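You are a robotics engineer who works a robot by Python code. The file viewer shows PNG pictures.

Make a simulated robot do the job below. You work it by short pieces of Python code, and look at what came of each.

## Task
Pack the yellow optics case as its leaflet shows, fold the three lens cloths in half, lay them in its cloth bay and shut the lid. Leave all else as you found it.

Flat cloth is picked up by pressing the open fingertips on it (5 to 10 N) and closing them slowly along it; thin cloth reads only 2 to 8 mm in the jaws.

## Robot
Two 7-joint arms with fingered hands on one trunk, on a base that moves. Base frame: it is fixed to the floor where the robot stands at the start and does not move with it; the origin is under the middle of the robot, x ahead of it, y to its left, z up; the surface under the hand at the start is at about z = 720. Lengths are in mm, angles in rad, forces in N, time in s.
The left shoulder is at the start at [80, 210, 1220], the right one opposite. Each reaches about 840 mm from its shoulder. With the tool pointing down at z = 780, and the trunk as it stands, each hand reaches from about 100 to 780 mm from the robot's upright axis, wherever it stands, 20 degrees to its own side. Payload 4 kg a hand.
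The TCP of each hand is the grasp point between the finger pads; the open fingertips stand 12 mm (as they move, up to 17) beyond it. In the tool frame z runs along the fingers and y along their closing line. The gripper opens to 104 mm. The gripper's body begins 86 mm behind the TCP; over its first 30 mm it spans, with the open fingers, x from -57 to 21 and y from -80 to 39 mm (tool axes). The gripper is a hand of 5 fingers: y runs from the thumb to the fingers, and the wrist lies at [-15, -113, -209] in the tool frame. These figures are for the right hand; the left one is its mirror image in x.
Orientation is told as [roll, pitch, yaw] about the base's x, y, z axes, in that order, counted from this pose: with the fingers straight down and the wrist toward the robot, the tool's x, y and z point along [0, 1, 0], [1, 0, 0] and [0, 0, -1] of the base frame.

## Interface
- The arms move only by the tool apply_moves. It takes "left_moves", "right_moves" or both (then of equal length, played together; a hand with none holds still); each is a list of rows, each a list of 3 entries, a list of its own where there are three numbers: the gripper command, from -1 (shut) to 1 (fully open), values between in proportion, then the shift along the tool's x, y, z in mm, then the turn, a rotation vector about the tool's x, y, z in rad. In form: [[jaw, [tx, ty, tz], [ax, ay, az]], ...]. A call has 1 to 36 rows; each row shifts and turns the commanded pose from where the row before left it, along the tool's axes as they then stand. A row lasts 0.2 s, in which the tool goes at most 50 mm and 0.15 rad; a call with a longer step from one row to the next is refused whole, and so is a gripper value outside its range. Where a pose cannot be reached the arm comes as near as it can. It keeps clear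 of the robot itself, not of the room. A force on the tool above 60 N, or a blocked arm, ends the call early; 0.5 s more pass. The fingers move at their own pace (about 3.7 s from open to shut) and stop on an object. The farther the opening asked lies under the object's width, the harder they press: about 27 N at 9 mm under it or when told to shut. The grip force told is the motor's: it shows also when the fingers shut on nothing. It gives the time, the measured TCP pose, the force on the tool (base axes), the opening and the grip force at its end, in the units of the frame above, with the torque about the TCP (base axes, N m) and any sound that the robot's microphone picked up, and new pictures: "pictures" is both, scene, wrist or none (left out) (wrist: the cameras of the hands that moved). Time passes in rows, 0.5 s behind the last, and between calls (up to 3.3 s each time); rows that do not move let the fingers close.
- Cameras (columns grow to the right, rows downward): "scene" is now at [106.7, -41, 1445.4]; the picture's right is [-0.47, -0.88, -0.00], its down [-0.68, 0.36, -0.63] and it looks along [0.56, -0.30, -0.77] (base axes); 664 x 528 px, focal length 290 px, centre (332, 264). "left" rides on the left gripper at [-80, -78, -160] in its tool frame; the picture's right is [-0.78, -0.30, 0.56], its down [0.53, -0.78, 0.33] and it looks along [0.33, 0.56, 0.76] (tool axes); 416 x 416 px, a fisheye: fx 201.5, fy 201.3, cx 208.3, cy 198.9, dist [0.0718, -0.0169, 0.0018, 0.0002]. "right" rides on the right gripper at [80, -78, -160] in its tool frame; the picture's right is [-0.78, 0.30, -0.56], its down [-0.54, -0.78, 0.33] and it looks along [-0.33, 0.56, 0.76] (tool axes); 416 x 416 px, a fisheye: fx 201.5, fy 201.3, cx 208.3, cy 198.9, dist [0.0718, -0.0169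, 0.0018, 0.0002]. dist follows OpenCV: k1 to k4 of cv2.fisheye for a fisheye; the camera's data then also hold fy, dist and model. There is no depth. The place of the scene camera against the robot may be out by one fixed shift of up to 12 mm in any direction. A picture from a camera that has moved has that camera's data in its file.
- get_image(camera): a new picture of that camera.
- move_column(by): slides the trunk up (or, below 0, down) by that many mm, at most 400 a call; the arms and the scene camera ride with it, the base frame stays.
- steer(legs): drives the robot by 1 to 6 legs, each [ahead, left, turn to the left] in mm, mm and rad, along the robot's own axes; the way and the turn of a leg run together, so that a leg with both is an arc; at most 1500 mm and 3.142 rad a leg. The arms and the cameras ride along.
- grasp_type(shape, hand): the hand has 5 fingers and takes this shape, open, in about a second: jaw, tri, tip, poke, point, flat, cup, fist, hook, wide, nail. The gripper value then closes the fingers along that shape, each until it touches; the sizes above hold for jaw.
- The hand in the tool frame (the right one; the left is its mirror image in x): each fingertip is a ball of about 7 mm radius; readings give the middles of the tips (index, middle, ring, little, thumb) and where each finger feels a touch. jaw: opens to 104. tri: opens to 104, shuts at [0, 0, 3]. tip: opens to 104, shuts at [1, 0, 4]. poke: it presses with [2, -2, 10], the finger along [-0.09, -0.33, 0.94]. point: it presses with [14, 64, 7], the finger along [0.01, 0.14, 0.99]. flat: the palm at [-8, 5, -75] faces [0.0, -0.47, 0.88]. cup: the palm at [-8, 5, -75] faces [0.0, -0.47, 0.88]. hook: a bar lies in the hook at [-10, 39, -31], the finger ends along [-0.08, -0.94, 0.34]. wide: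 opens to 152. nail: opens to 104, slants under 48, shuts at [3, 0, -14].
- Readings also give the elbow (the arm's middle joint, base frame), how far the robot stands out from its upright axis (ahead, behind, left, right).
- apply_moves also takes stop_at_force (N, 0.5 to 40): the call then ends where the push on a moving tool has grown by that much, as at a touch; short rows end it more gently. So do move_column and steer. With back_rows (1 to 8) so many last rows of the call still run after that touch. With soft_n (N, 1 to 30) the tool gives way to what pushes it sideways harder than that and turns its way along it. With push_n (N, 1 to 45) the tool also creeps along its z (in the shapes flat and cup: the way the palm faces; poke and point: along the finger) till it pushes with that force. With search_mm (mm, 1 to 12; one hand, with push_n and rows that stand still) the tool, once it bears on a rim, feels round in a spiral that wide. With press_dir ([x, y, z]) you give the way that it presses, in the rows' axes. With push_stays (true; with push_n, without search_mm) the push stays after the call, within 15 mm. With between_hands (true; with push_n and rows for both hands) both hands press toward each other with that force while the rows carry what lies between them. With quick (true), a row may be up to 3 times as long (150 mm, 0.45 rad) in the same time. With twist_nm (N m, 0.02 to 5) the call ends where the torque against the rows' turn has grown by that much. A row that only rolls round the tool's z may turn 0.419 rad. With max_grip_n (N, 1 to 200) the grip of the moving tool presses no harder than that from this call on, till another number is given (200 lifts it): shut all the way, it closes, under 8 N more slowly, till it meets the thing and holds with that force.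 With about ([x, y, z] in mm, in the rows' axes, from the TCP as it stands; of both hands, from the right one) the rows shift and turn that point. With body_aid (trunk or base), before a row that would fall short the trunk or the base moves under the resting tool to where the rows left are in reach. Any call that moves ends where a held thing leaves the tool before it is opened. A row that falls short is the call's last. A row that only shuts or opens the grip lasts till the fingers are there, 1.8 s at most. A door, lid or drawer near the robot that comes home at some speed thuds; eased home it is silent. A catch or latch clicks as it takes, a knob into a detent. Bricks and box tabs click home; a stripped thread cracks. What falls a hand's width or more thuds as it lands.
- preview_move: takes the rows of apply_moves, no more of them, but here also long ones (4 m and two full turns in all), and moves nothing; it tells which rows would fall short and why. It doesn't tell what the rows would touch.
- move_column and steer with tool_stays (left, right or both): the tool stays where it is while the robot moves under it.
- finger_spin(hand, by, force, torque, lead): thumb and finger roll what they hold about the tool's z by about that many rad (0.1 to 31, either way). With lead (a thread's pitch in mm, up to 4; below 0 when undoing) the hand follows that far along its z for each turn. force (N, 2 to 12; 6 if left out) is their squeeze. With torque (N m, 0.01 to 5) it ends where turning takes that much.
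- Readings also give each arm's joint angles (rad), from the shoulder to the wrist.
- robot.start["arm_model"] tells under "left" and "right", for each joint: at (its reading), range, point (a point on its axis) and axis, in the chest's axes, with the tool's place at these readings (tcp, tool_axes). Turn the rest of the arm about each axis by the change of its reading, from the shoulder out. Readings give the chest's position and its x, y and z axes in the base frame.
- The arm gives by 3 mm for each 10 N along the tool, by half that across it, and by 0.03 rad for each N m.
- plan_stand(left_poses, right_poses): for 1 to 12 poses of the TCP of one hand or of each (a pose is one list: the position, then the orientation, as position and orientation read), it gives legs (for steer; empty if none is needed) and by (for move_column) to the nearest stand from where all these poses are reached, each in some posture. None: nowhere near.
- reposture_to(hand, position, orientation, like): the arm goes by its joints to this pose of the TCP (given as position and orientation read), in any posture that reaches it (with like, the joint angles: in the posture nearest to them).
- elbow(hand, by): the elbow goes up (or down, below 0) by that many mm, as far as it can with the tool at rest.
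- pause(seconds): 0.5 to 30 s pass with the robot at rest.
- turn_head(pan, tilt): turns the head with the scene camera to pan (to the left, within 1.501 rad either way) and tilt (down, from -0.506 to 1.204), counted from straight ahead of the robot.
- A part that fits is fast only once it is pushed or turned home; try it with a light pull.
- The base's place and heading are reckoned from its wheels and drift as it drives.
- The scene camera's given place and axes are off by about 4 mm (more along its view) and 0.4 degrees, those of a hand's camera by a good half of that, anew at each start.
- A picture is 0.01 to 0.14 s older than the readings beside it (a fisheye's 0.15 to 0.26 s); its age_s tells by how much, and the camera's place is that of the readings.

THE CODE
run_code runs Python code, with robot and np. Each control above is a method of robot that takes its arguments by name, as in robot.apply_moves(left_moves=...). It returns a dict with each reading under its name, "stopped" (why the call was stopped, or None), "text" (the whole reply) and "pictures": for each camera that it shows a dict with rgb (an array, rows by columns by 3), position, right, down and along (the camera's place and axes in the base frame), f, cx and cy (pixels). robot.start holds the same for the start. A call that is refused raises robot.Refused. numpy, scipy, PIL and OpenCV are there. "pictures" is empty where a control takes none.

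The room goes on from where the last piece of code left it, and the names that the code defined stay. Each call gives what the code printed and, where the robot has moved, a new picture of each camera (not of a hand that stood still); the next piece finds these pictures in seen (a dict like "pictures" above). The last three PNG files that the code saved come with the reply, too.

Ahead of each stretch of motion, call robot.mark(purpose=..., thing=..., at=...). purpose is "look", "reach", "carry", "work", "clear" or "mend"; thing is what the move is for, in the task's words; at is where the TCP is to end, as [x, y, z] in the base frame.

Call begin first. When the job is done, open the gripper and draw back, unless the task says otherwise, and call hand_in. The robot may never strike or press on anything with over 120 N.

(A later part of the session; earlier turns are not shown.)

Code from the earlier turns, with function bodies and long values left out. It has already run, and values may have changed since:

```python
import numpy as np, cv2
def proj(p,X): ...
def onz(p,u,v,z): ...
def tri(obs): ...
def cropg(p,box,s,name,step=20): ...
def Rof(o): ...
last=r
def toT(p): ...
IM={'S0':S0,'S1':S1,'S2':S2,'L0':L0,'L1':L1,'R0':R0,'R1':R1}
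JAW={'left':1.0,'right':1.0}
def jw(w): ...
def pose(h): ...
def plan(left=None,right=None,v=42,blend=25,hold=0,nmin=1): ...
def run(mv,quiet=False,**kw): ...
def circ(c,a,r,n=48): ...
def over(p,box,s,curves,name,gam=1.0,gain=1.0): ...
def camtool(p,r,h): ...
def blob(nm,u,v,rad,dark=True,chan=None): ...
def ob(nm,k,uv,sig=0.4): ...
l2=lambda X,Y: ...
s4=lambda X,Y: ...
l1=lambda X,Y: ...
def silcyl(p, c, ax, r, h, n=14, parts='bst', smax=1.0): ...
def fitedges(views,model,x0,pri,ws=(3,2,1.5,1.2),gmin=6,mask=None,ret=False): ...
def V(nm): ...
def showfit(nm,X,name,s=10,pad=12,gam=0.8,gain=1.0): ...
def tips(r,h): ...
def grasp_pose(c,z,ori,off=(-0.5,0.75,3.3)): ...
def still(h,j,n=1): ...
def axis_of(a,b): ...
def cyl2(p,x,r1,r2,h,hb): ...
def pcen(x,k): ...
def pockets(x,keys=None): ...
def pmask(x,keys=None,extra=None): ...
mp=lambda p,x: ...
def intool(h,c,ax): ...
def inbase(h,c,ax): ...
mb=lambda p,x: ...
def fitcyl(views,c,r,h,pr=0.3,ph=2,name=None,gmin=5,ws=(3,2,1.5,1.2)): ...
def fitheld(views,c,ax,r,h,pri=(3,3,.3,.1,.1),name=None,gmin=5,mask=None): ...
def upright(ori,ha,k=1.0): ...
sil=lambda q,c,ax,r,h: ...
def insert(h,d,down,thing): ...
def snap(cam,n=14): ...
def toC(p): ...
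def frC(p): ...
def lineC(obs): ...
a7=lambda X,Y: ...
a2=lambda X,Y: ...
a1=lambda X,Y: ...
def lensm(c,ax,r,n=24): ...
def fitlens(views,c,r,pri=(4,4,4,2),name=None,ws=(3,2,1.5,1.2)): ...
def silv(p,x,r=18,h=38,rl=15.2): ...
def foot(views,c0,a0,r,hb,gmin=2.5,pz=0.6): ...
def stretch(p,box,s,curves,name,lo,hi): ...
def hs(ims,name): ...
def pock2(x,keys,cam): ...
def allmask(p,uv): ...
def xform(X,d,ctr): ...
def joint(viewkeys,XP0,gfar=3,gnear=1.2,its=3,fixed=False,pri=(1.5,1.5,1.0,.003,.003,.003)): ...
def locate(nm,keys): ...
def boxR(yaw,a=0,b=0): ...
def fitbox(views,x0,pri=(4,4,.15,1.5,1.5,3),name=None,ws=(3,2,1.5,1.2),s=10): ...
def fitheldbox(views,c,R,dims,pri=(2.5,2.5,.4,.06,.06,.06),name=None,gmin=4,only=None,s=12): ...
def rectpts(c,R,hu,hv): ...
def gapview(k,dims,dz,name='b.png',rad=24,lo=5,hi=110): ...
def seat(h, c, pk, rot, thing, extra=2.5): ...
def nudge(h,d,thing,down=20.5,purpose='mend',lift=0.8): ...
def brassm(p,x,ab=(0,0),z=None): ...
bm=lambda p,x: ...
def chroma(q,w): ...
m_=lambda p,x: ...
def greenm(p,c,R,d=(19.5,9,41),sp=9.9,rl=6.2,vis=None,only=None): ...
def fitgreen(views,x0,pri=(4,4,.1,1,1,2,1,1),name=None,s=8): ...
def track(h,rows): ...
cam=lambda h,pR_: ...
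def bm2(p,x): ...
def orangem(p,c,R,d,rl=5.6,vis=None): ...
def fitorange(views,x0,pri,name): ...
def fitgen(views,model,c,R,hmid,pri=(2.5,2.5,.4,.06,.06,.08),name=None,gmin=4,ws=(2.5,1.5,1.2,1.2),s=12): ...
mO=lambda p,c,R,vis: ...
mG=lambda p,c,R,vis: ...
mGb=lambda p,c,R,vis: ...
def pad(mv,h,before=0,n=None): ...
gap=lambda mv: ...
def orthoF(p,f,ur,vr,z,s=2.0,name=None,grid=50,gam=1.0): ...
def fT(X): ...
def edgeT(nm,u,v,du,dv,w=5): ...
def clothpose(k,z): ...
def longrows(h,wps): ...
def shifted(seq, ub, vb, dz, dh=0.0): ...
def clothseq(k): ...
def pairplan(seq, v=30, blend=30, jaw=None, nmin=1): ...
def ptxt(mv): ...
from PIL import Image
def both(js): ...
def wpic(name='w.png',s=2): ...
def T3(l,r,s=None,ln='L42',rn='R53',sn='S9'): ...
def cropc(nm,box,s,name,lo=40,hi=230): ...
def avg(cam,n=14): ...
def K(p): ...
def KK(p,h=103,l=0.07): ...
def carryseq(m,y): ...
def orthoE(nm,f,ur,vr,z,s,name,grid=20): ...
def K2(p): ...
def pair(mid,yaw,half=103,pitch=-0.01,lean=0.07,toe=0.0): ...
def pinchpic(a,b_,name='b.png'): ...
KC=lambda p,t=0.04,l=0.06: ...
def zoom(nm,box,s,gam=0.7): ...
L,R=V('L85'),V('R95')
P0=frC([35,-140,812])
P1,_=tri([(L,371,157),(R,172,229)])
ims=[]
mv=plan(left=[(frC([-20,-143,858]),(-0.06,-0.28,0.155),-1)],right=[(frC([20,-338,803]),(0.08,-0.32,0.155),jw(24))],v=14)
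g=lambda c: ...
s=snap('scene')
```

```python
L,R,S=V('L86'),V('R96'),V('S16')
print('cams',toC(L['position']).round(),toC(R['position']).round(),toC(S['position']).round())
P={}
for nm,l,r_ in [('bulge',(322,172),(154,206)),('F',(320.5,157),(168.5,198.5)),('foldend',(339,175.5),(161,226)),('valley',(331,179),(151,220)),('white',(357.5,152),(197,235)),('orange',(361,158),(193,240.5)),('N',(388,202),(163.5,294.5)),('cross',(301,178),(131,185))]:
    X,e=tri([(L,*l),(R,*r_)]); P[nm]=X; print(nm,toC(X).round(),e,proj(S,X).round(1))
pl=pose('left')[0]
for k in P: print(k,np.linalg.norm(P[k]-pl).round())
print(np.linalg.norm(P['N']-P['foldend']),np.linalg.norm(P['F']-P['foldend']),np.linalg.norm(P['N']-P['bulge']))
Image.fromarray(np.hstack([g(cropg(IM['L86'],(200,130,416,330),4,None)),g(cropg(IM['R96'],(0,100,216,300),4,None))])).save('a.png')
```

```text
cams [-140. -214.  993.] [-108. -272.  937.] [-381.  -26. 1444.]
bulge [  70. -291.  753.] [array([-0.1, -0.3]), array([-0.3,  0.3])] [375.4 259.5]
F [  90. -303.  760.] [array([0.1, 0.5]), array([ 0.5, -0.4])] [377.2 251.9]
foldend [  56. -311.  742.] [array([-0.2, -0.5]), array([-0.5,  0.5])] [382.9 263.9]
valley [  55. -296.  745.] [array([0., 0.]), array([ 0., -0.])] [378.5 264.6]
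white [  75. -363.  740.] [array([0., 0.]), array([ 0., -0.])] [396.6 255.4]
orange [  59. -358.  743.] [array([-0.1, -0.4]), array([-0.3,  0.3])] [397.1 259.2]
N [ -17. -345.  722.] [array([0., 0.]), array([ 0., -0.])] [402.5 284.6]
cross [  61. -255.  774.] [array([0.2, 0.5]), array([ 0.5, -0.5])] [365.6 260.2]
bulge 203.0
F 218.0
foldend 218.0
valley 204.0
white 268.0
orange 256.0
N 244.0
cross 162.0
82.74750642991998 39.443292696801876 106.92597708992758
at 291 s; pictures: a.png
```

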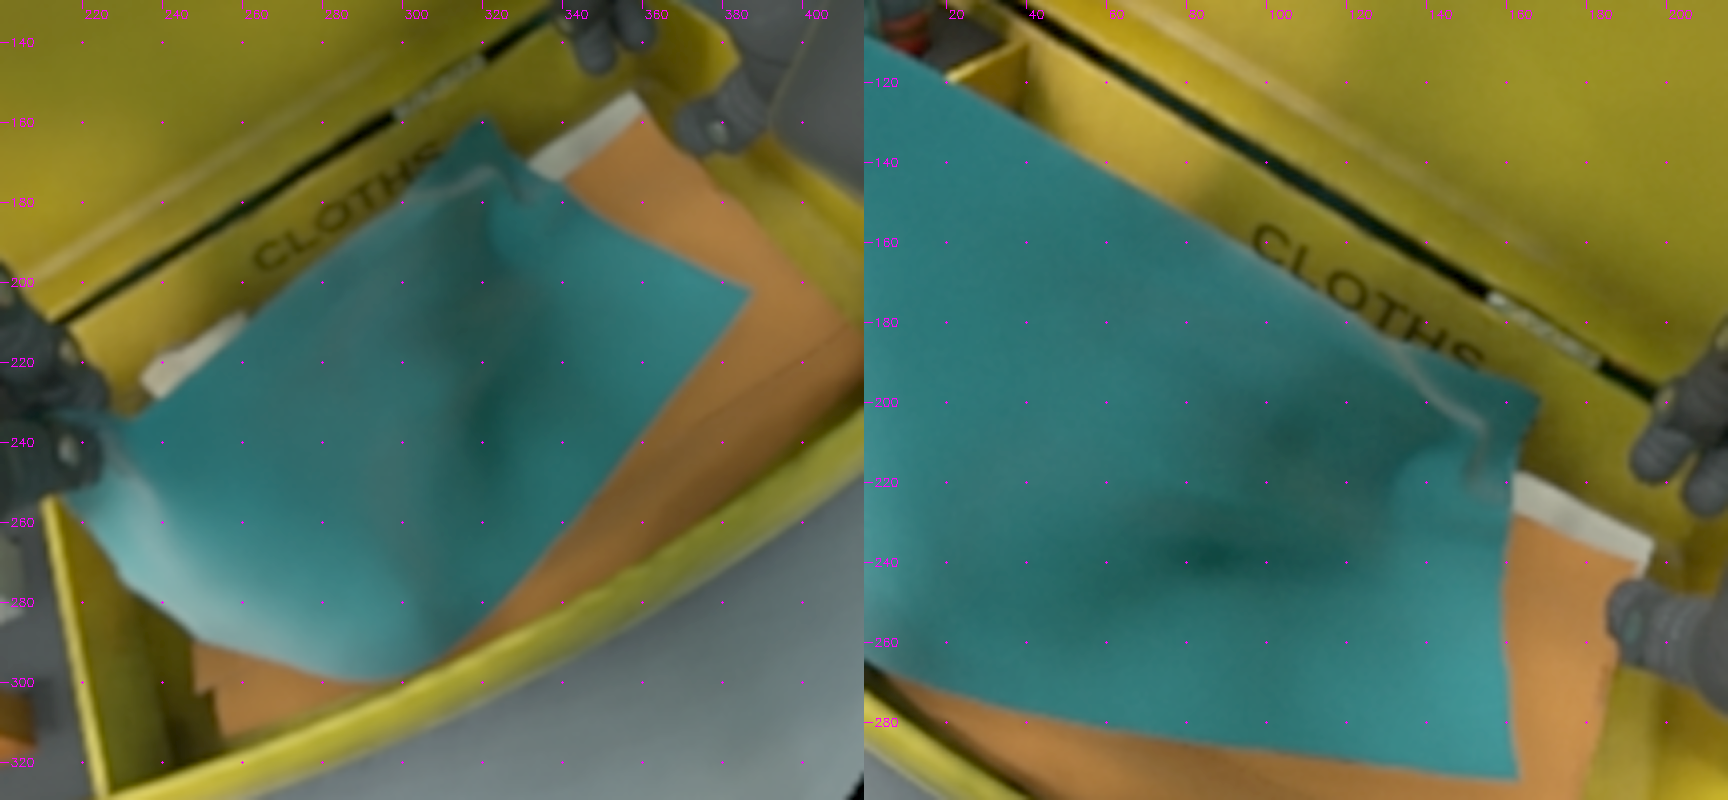

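```python
def sheet(names,box,s,cols,name,gam=0.7):
    ts=[]
    for n in names:
        c=cv2.resize(IM[n]['rgb'][box[1]:box[3],box[0]:box[2]],None,fx=s,fy=s,interpolation=cv2.INTER_CUBIC)
        c=np.ascontiguousarray(np.clip((c/255.)**gam*255,0,255).astype(np.uint8)); cv2.putText(c,n+' '+str(toC(IM[n]['position']).round().tolist()),(4,16),0,0.5,(255,255,255),1); ts.append(c)
    while len(ts)%cols: ts.append(np.zeros_like(ts[0]))
    Image.fromarray(np.vstack([np.hstack(ts[i:i+cols]) for i in range(0,len(ts),cols)])).save(name)
sheet(['R%d'%i for i in range(85,94)],(0,130,280,416),2,3,'a.png')
sheet(['L%d'%i for i in range(75,84)],(136,90,416,400),2,3,'b.png')
```

```text
at 291 s; pictures: a.png, b.png
```

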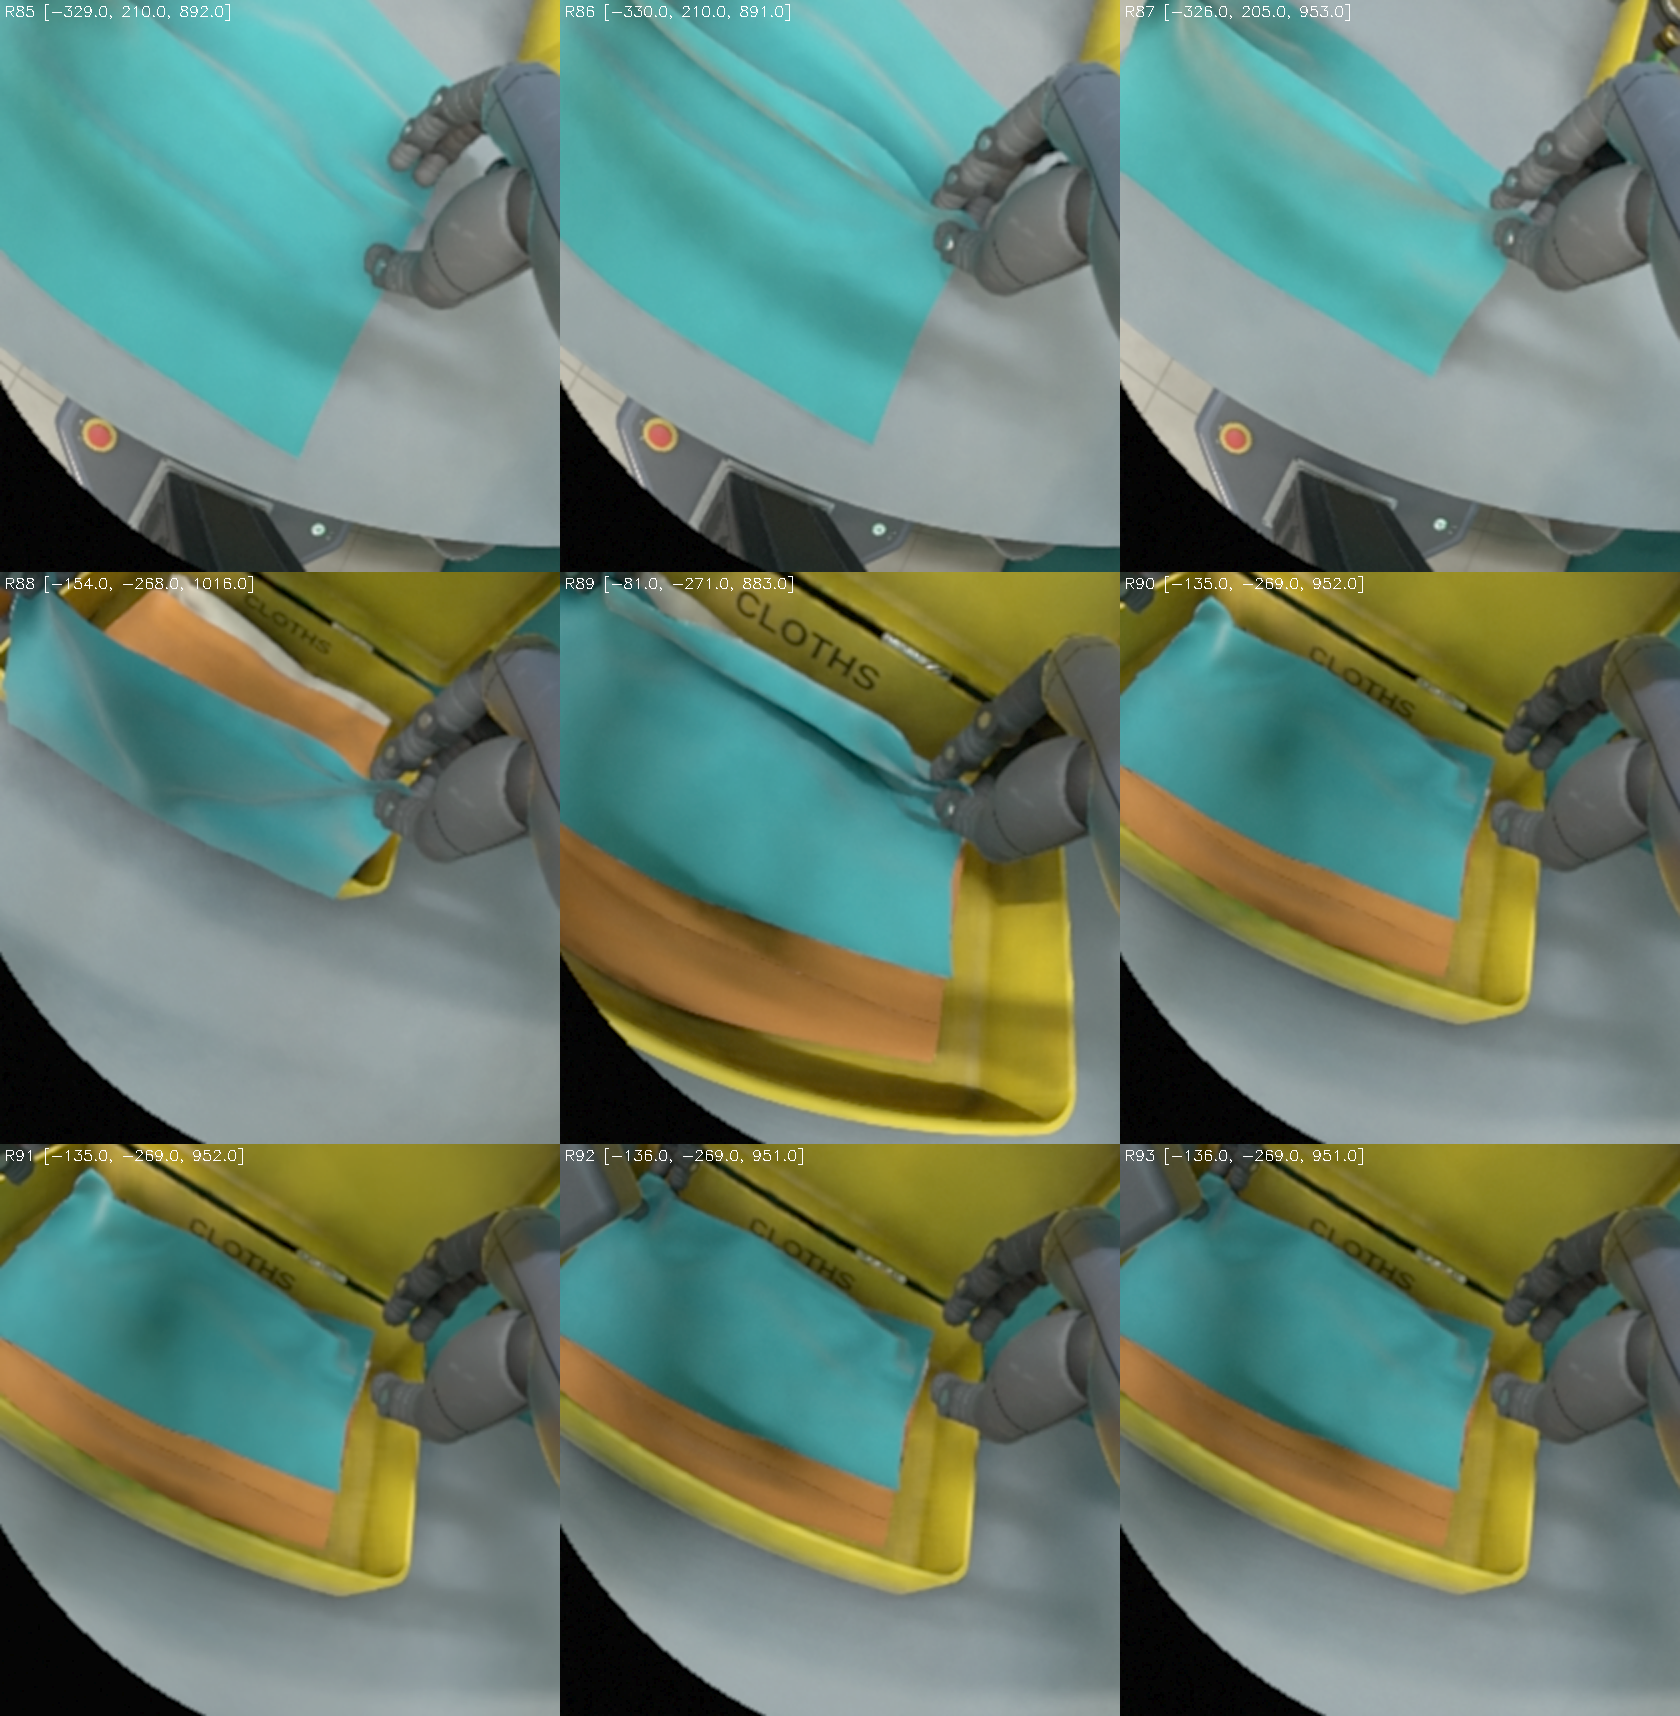

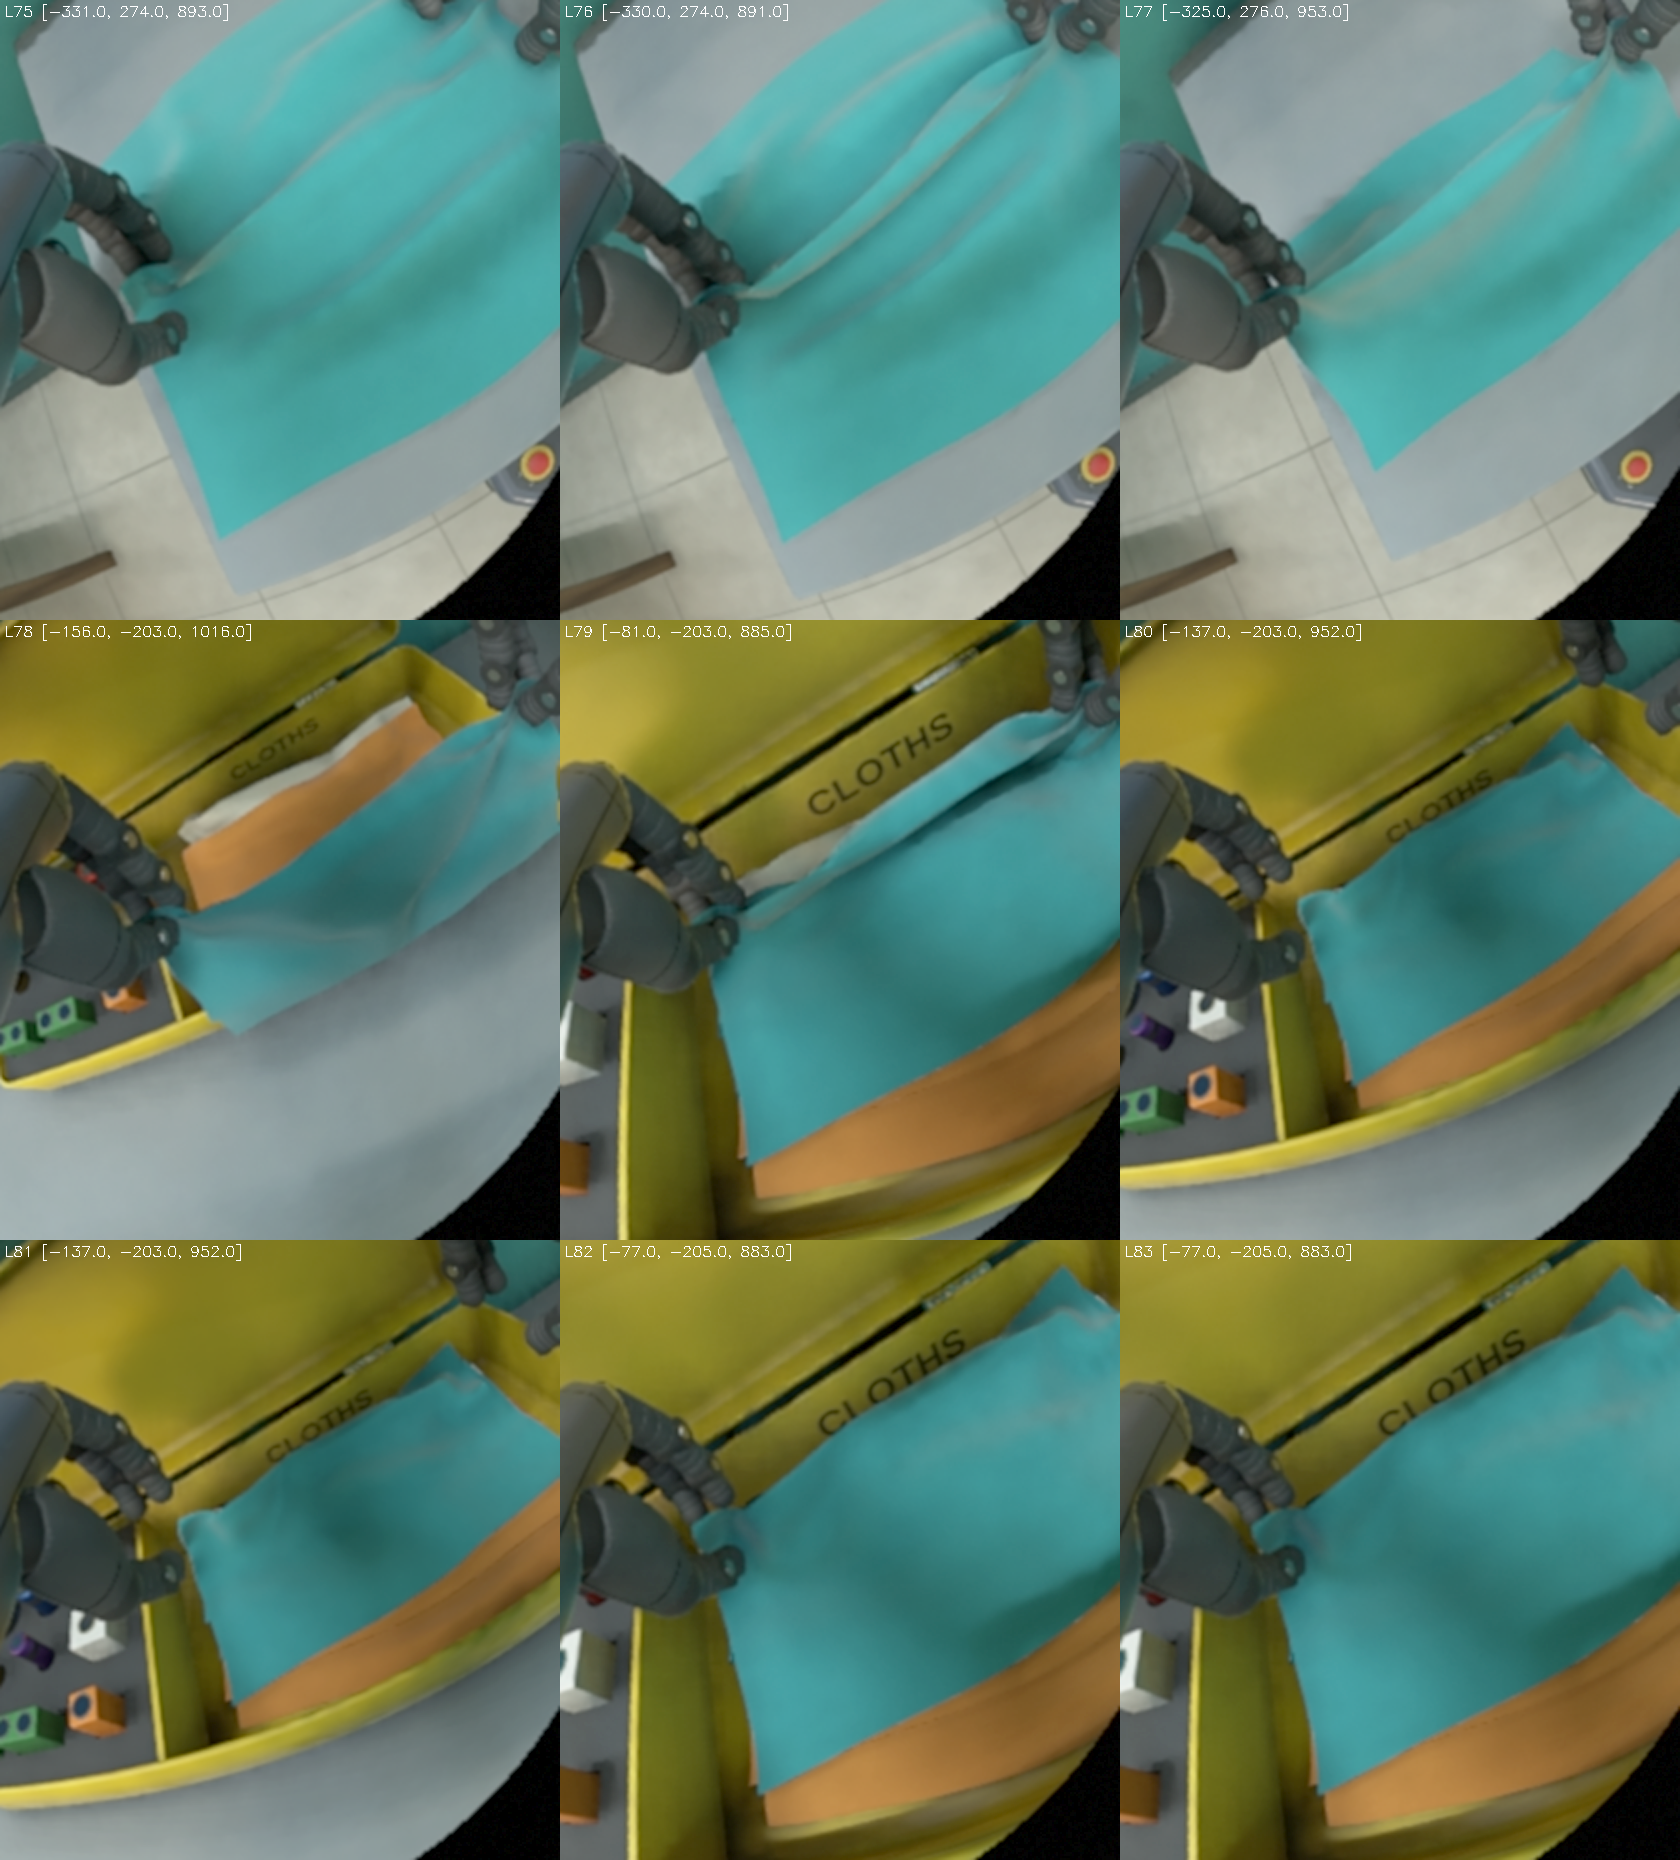

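```python
tp=frC([22,-345,797]); to=(0.22,-0.45,0.80)
mv=plan(right=[(tp,to,jw(24))],v=30)
mv2=dict(mv); mv2['left_moves']=[[-1,[0,0,0],[0,0,0]]]*len(mv['right_moves'])
print(ptxt(mv),gap(mv2),len(mv['right_moves']))
print('cam',toC(cam('right',(tp,Rof(to)))).round())
for nm,pt in dict(idx=(6,19,3),mid=(-11,19,4),th=(0,-20,2),c1=(-58,40,-60),c2=(-58,-68,-60),lit=(-45,30,-20),wr=(-15,-113,-209)).items(): print(nm,toC(tp+Rof(to)@np.array(pt)).round())
```

```text
every row is in reach 90.03470696971043 11
cam [-120. -398.  919.]
idx [  32. -329.  804.]
mid [  44. -341.  800.]
th [   8. -355.  787.]
c1 [  77. -391.  856.]
c2 [  -1. -450.  809.]
lit [  69. -370.  819.]
wr [ -93. -507.  929.]
at 291 s; pictures: scene
```

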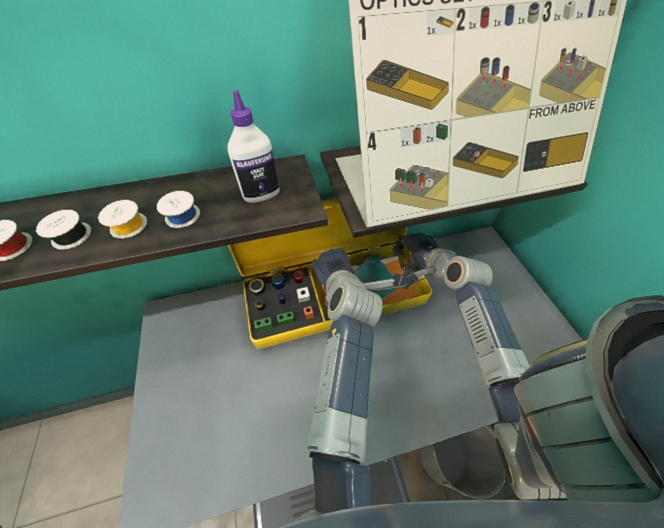

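```python
S=V('S16')
for uv in [(494,228),(540,287),(575,335)]: print(uv,onz(S,*uv,720).round(), toT(onz(S,*uv,720)).round())
print(toT(tp+Rof(to)@np.array((-15,-113,-209))).round(), toT(np.array(last['right_elbow'])).round())
print(robot.preview_move(**mv)['text'])
```

```text
(494, 228) [ 864. -828.  720.] [ 760. -925.  720.]
(540, 287) [ 629. -857.  720.] [ 522. -925.  720.]
(575, 335) [ 481. -869.  720.] [ 374. -920.  720.]
[ 556. -705.  929.] [ 194. -520.  947.]
every row is in reach
right fingertips at the last pose, as now bent (base frame): [[730.0, -437.0, 803.0], [743.0, -447.0, 800.0], [732.0, -502.0, 837.0], [739.0, -512.0, 841.0], [713.0, -468.0, 786.0]]
at 291 s; pictures: scene
```

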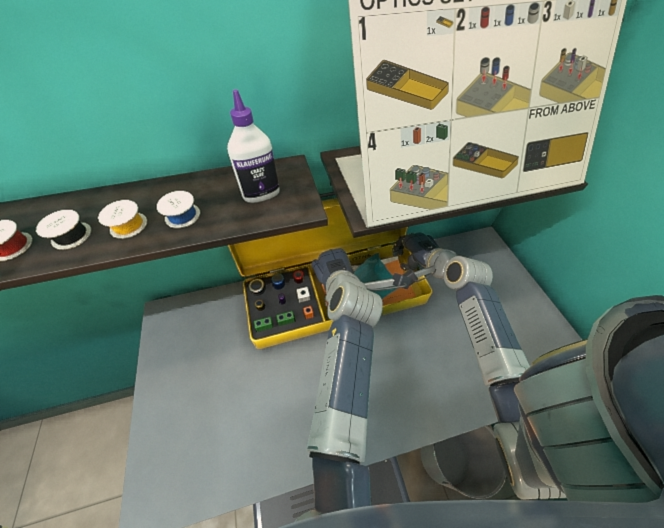

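```python
robot.mark(purpose="mend",thing="teal lens cloth",at=tp.round().tolist())
r=run(mv)
a,b=wpic(); print(a,b)
```

```text
t 293.8 stopped: None
  right [ 723.7 -457.4  796.9] [0.213, -0.438, 0.752] F [0.9, -0.4, 0.7] w 23.7 gf 0.1 elb [342.0, -609.0, 1033.0]
  >> ["right joints allow a turn about the tool's z of: [0.698, 0.0]"]
L87 R97
at 294 s; pictures: scene, right, w.png
```

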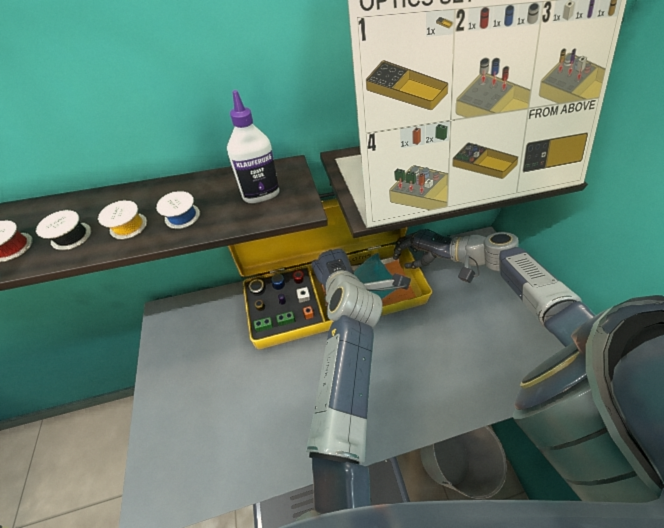

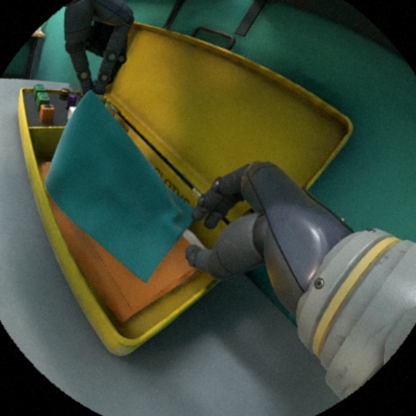

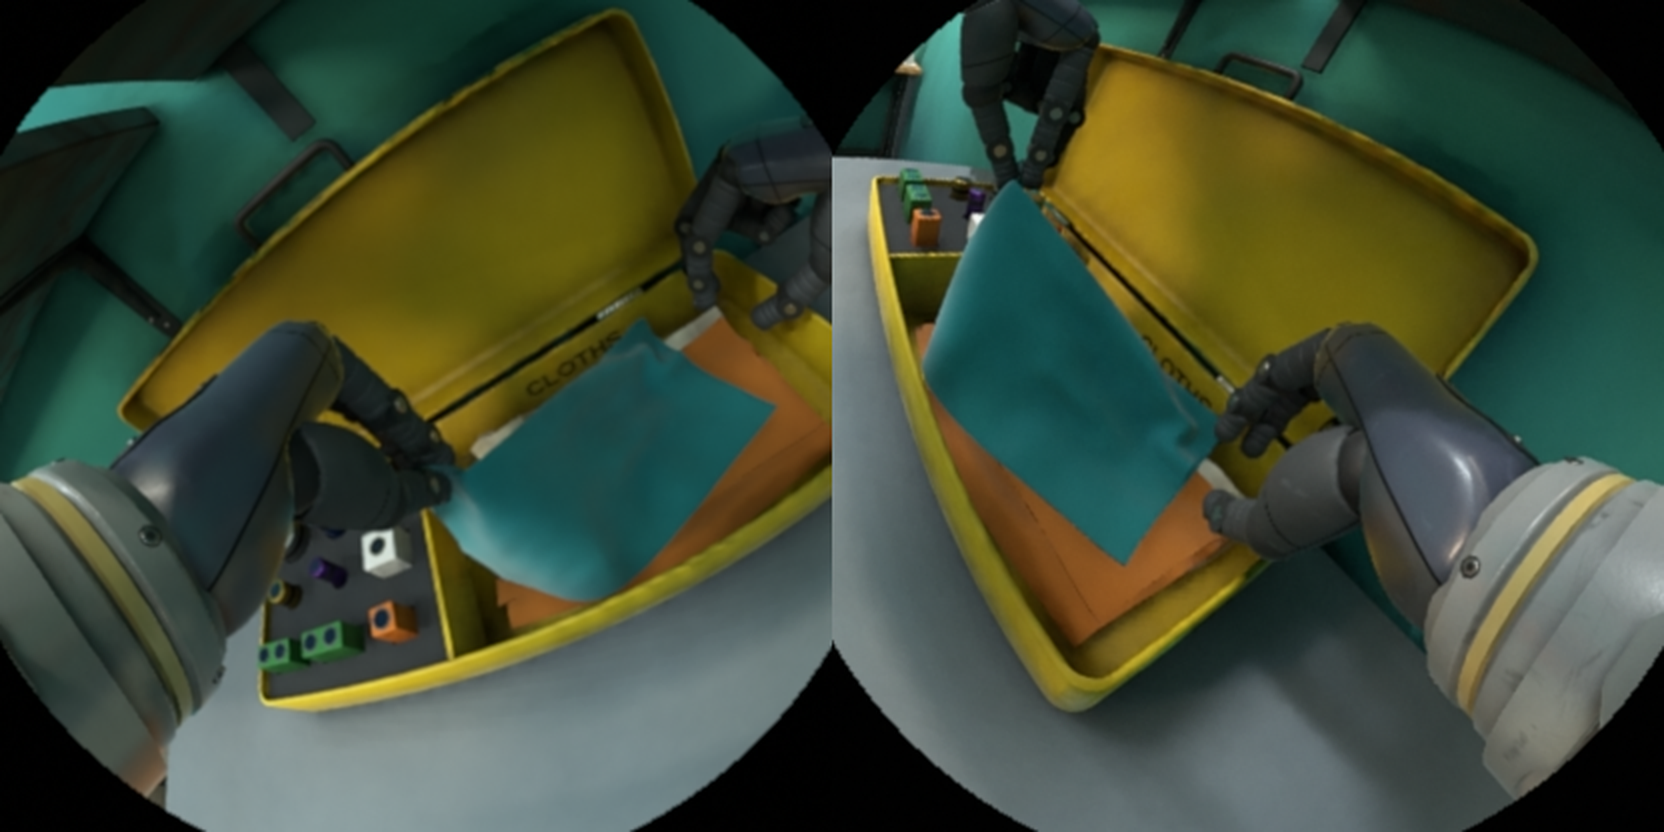

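```python
n=snap('right',40); print(n)
cropc(n,(125,170,215,295),10,'a.png',10,130)
Image.fromarray(g(cropg(IM[n],(30,80,220,300),5,None))).save('b.png')
```

```text
R98
at 294 s; pictures: a.png, b.png
```

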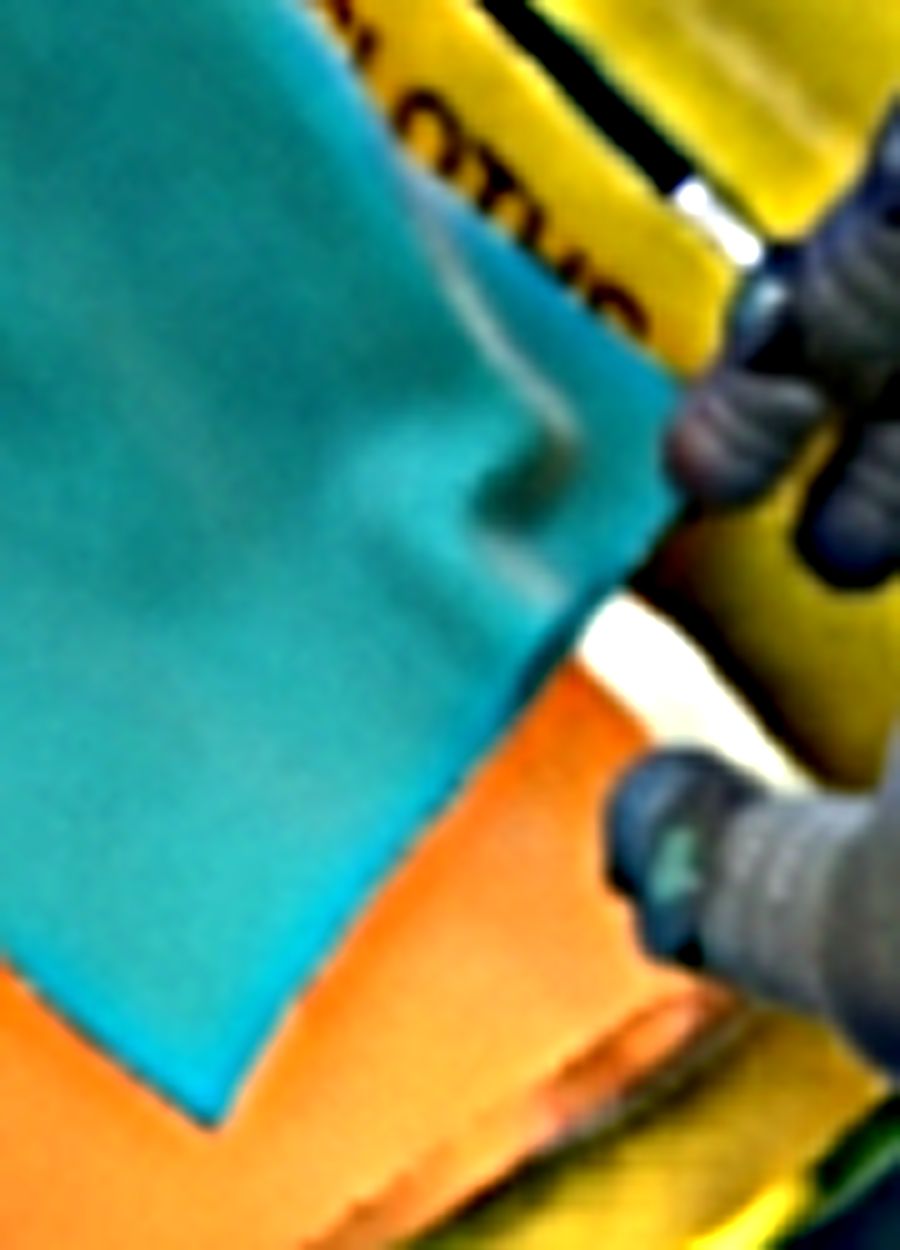

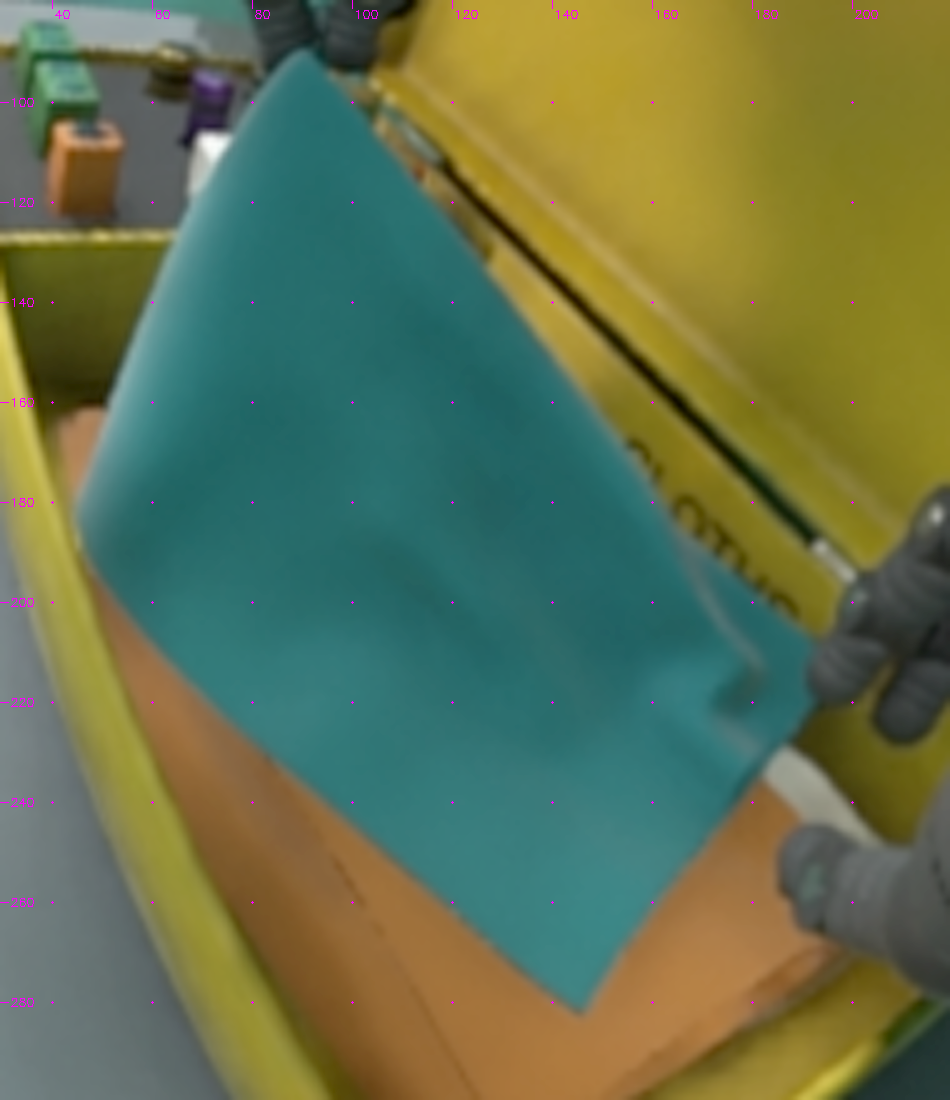

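```python
tp=frC([-68,-152,862])
mv=plan(left=[(tp,(-0.06,-0.26,0.155),-1)],v=12)
mv2=dict(mv); mv2['right_moves']=[[JAW['right'],[0,0,0],[0,0,0]]]*len(mv['left_moves'])
print(ptxt(mv),gap(mv2))
robot.mark(purpose="mend",thing="teal lens cloth",at=tp.round().tolist())
r=run(mv)
a,b=wpic(); print(a,b)
```

```text
every row is in reach 190.52312495347428
t 296.3 stopped: None
  left [ 606.6 -279.2  862. ] [-0.065, -0.258, 0.159] F [0.8, 2.0, 0.9] w 0.0 gf 12.0 elb [161.0, -166.0, 1005.0]
  >> ["left joints allow a turn about the tool's z of: [1.92, -1.745]"]
L88 R99
at 297 s; pictures: scene, left, w.png
```

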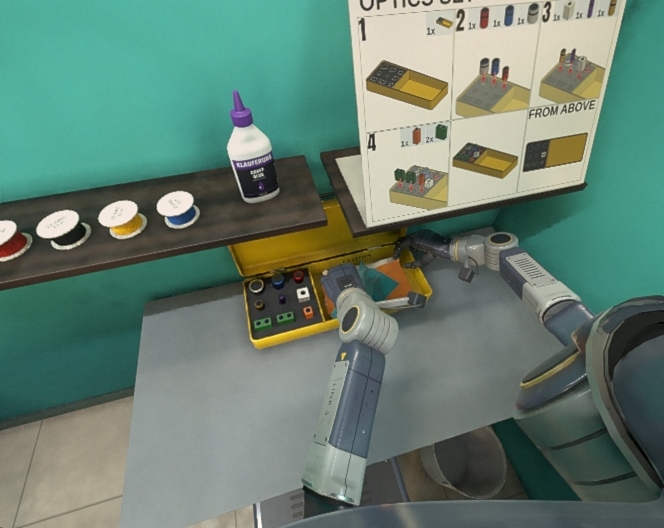

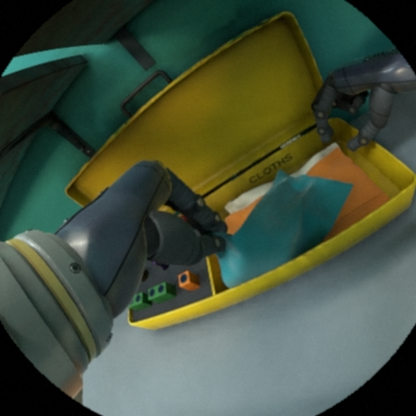

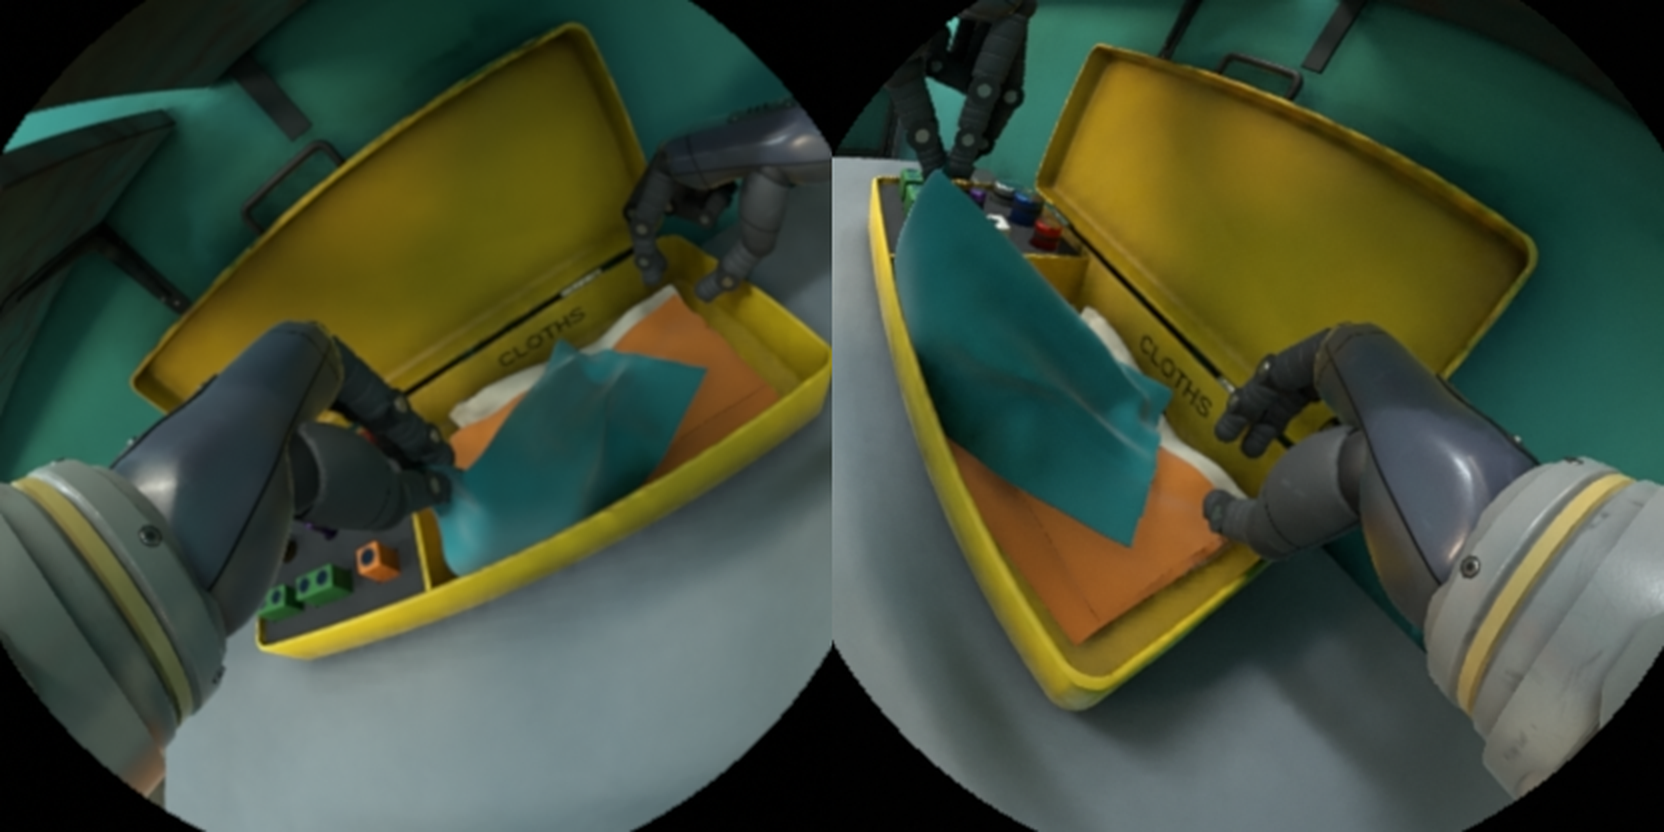

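```python
a=snap('left',40); b=snap('right',40); print(a,b)
def crope(nm,box,s,name,lo=10,hi=150,step=10):
    im=IM[nm]['rgb'][box[1]:box[3],box[0]:box[2]].astype(np.float32)
    im=cv2.resize(im,None,fx=s,fy=s,interpolation=cv2.INTER_CUBIC)
    bl=cv2.GaussianBlur(im,(0,0),2*s); im=im+0.9*(im-bl)
    c=np.ascontiguousarray(np.clip((im-lo)/(hi-lo)*255,0,255).astype(np.uint8)); x0,y0,x1,y1=box
    for x in range((x0//step+1)*step,x1,step):
        X=int((x-x0+0.5)*s); cv2.putText(c,str(x),(X-10,14),0,0.4,(255,0,255),1)
        for y in range((y0//step+1)*step,y1,step): cv2.circle(c,(X,int((y-y0+0.5)*s)),1,(255,0,255),-1)
    for y in range((y0//step+1)*step,y1,step): cv2.putText(c,str(y),(2,int((y-y0+0.5)*s)+4),0,0.4,(255,0,255),1)
    if name: Image.fromarray(c).save(name)
    return c
crope(a,(245,155,365,255),10,'a.png'); crope(b,(85,160,190,285),9,'b.png')
s=snap('scene'); crope(s,(335,240,425,315),12,'c.png',10,190); print(s)
```

```text
L89 R100
S17
at 297 s; pictures: a.png, b.png, c.png
```

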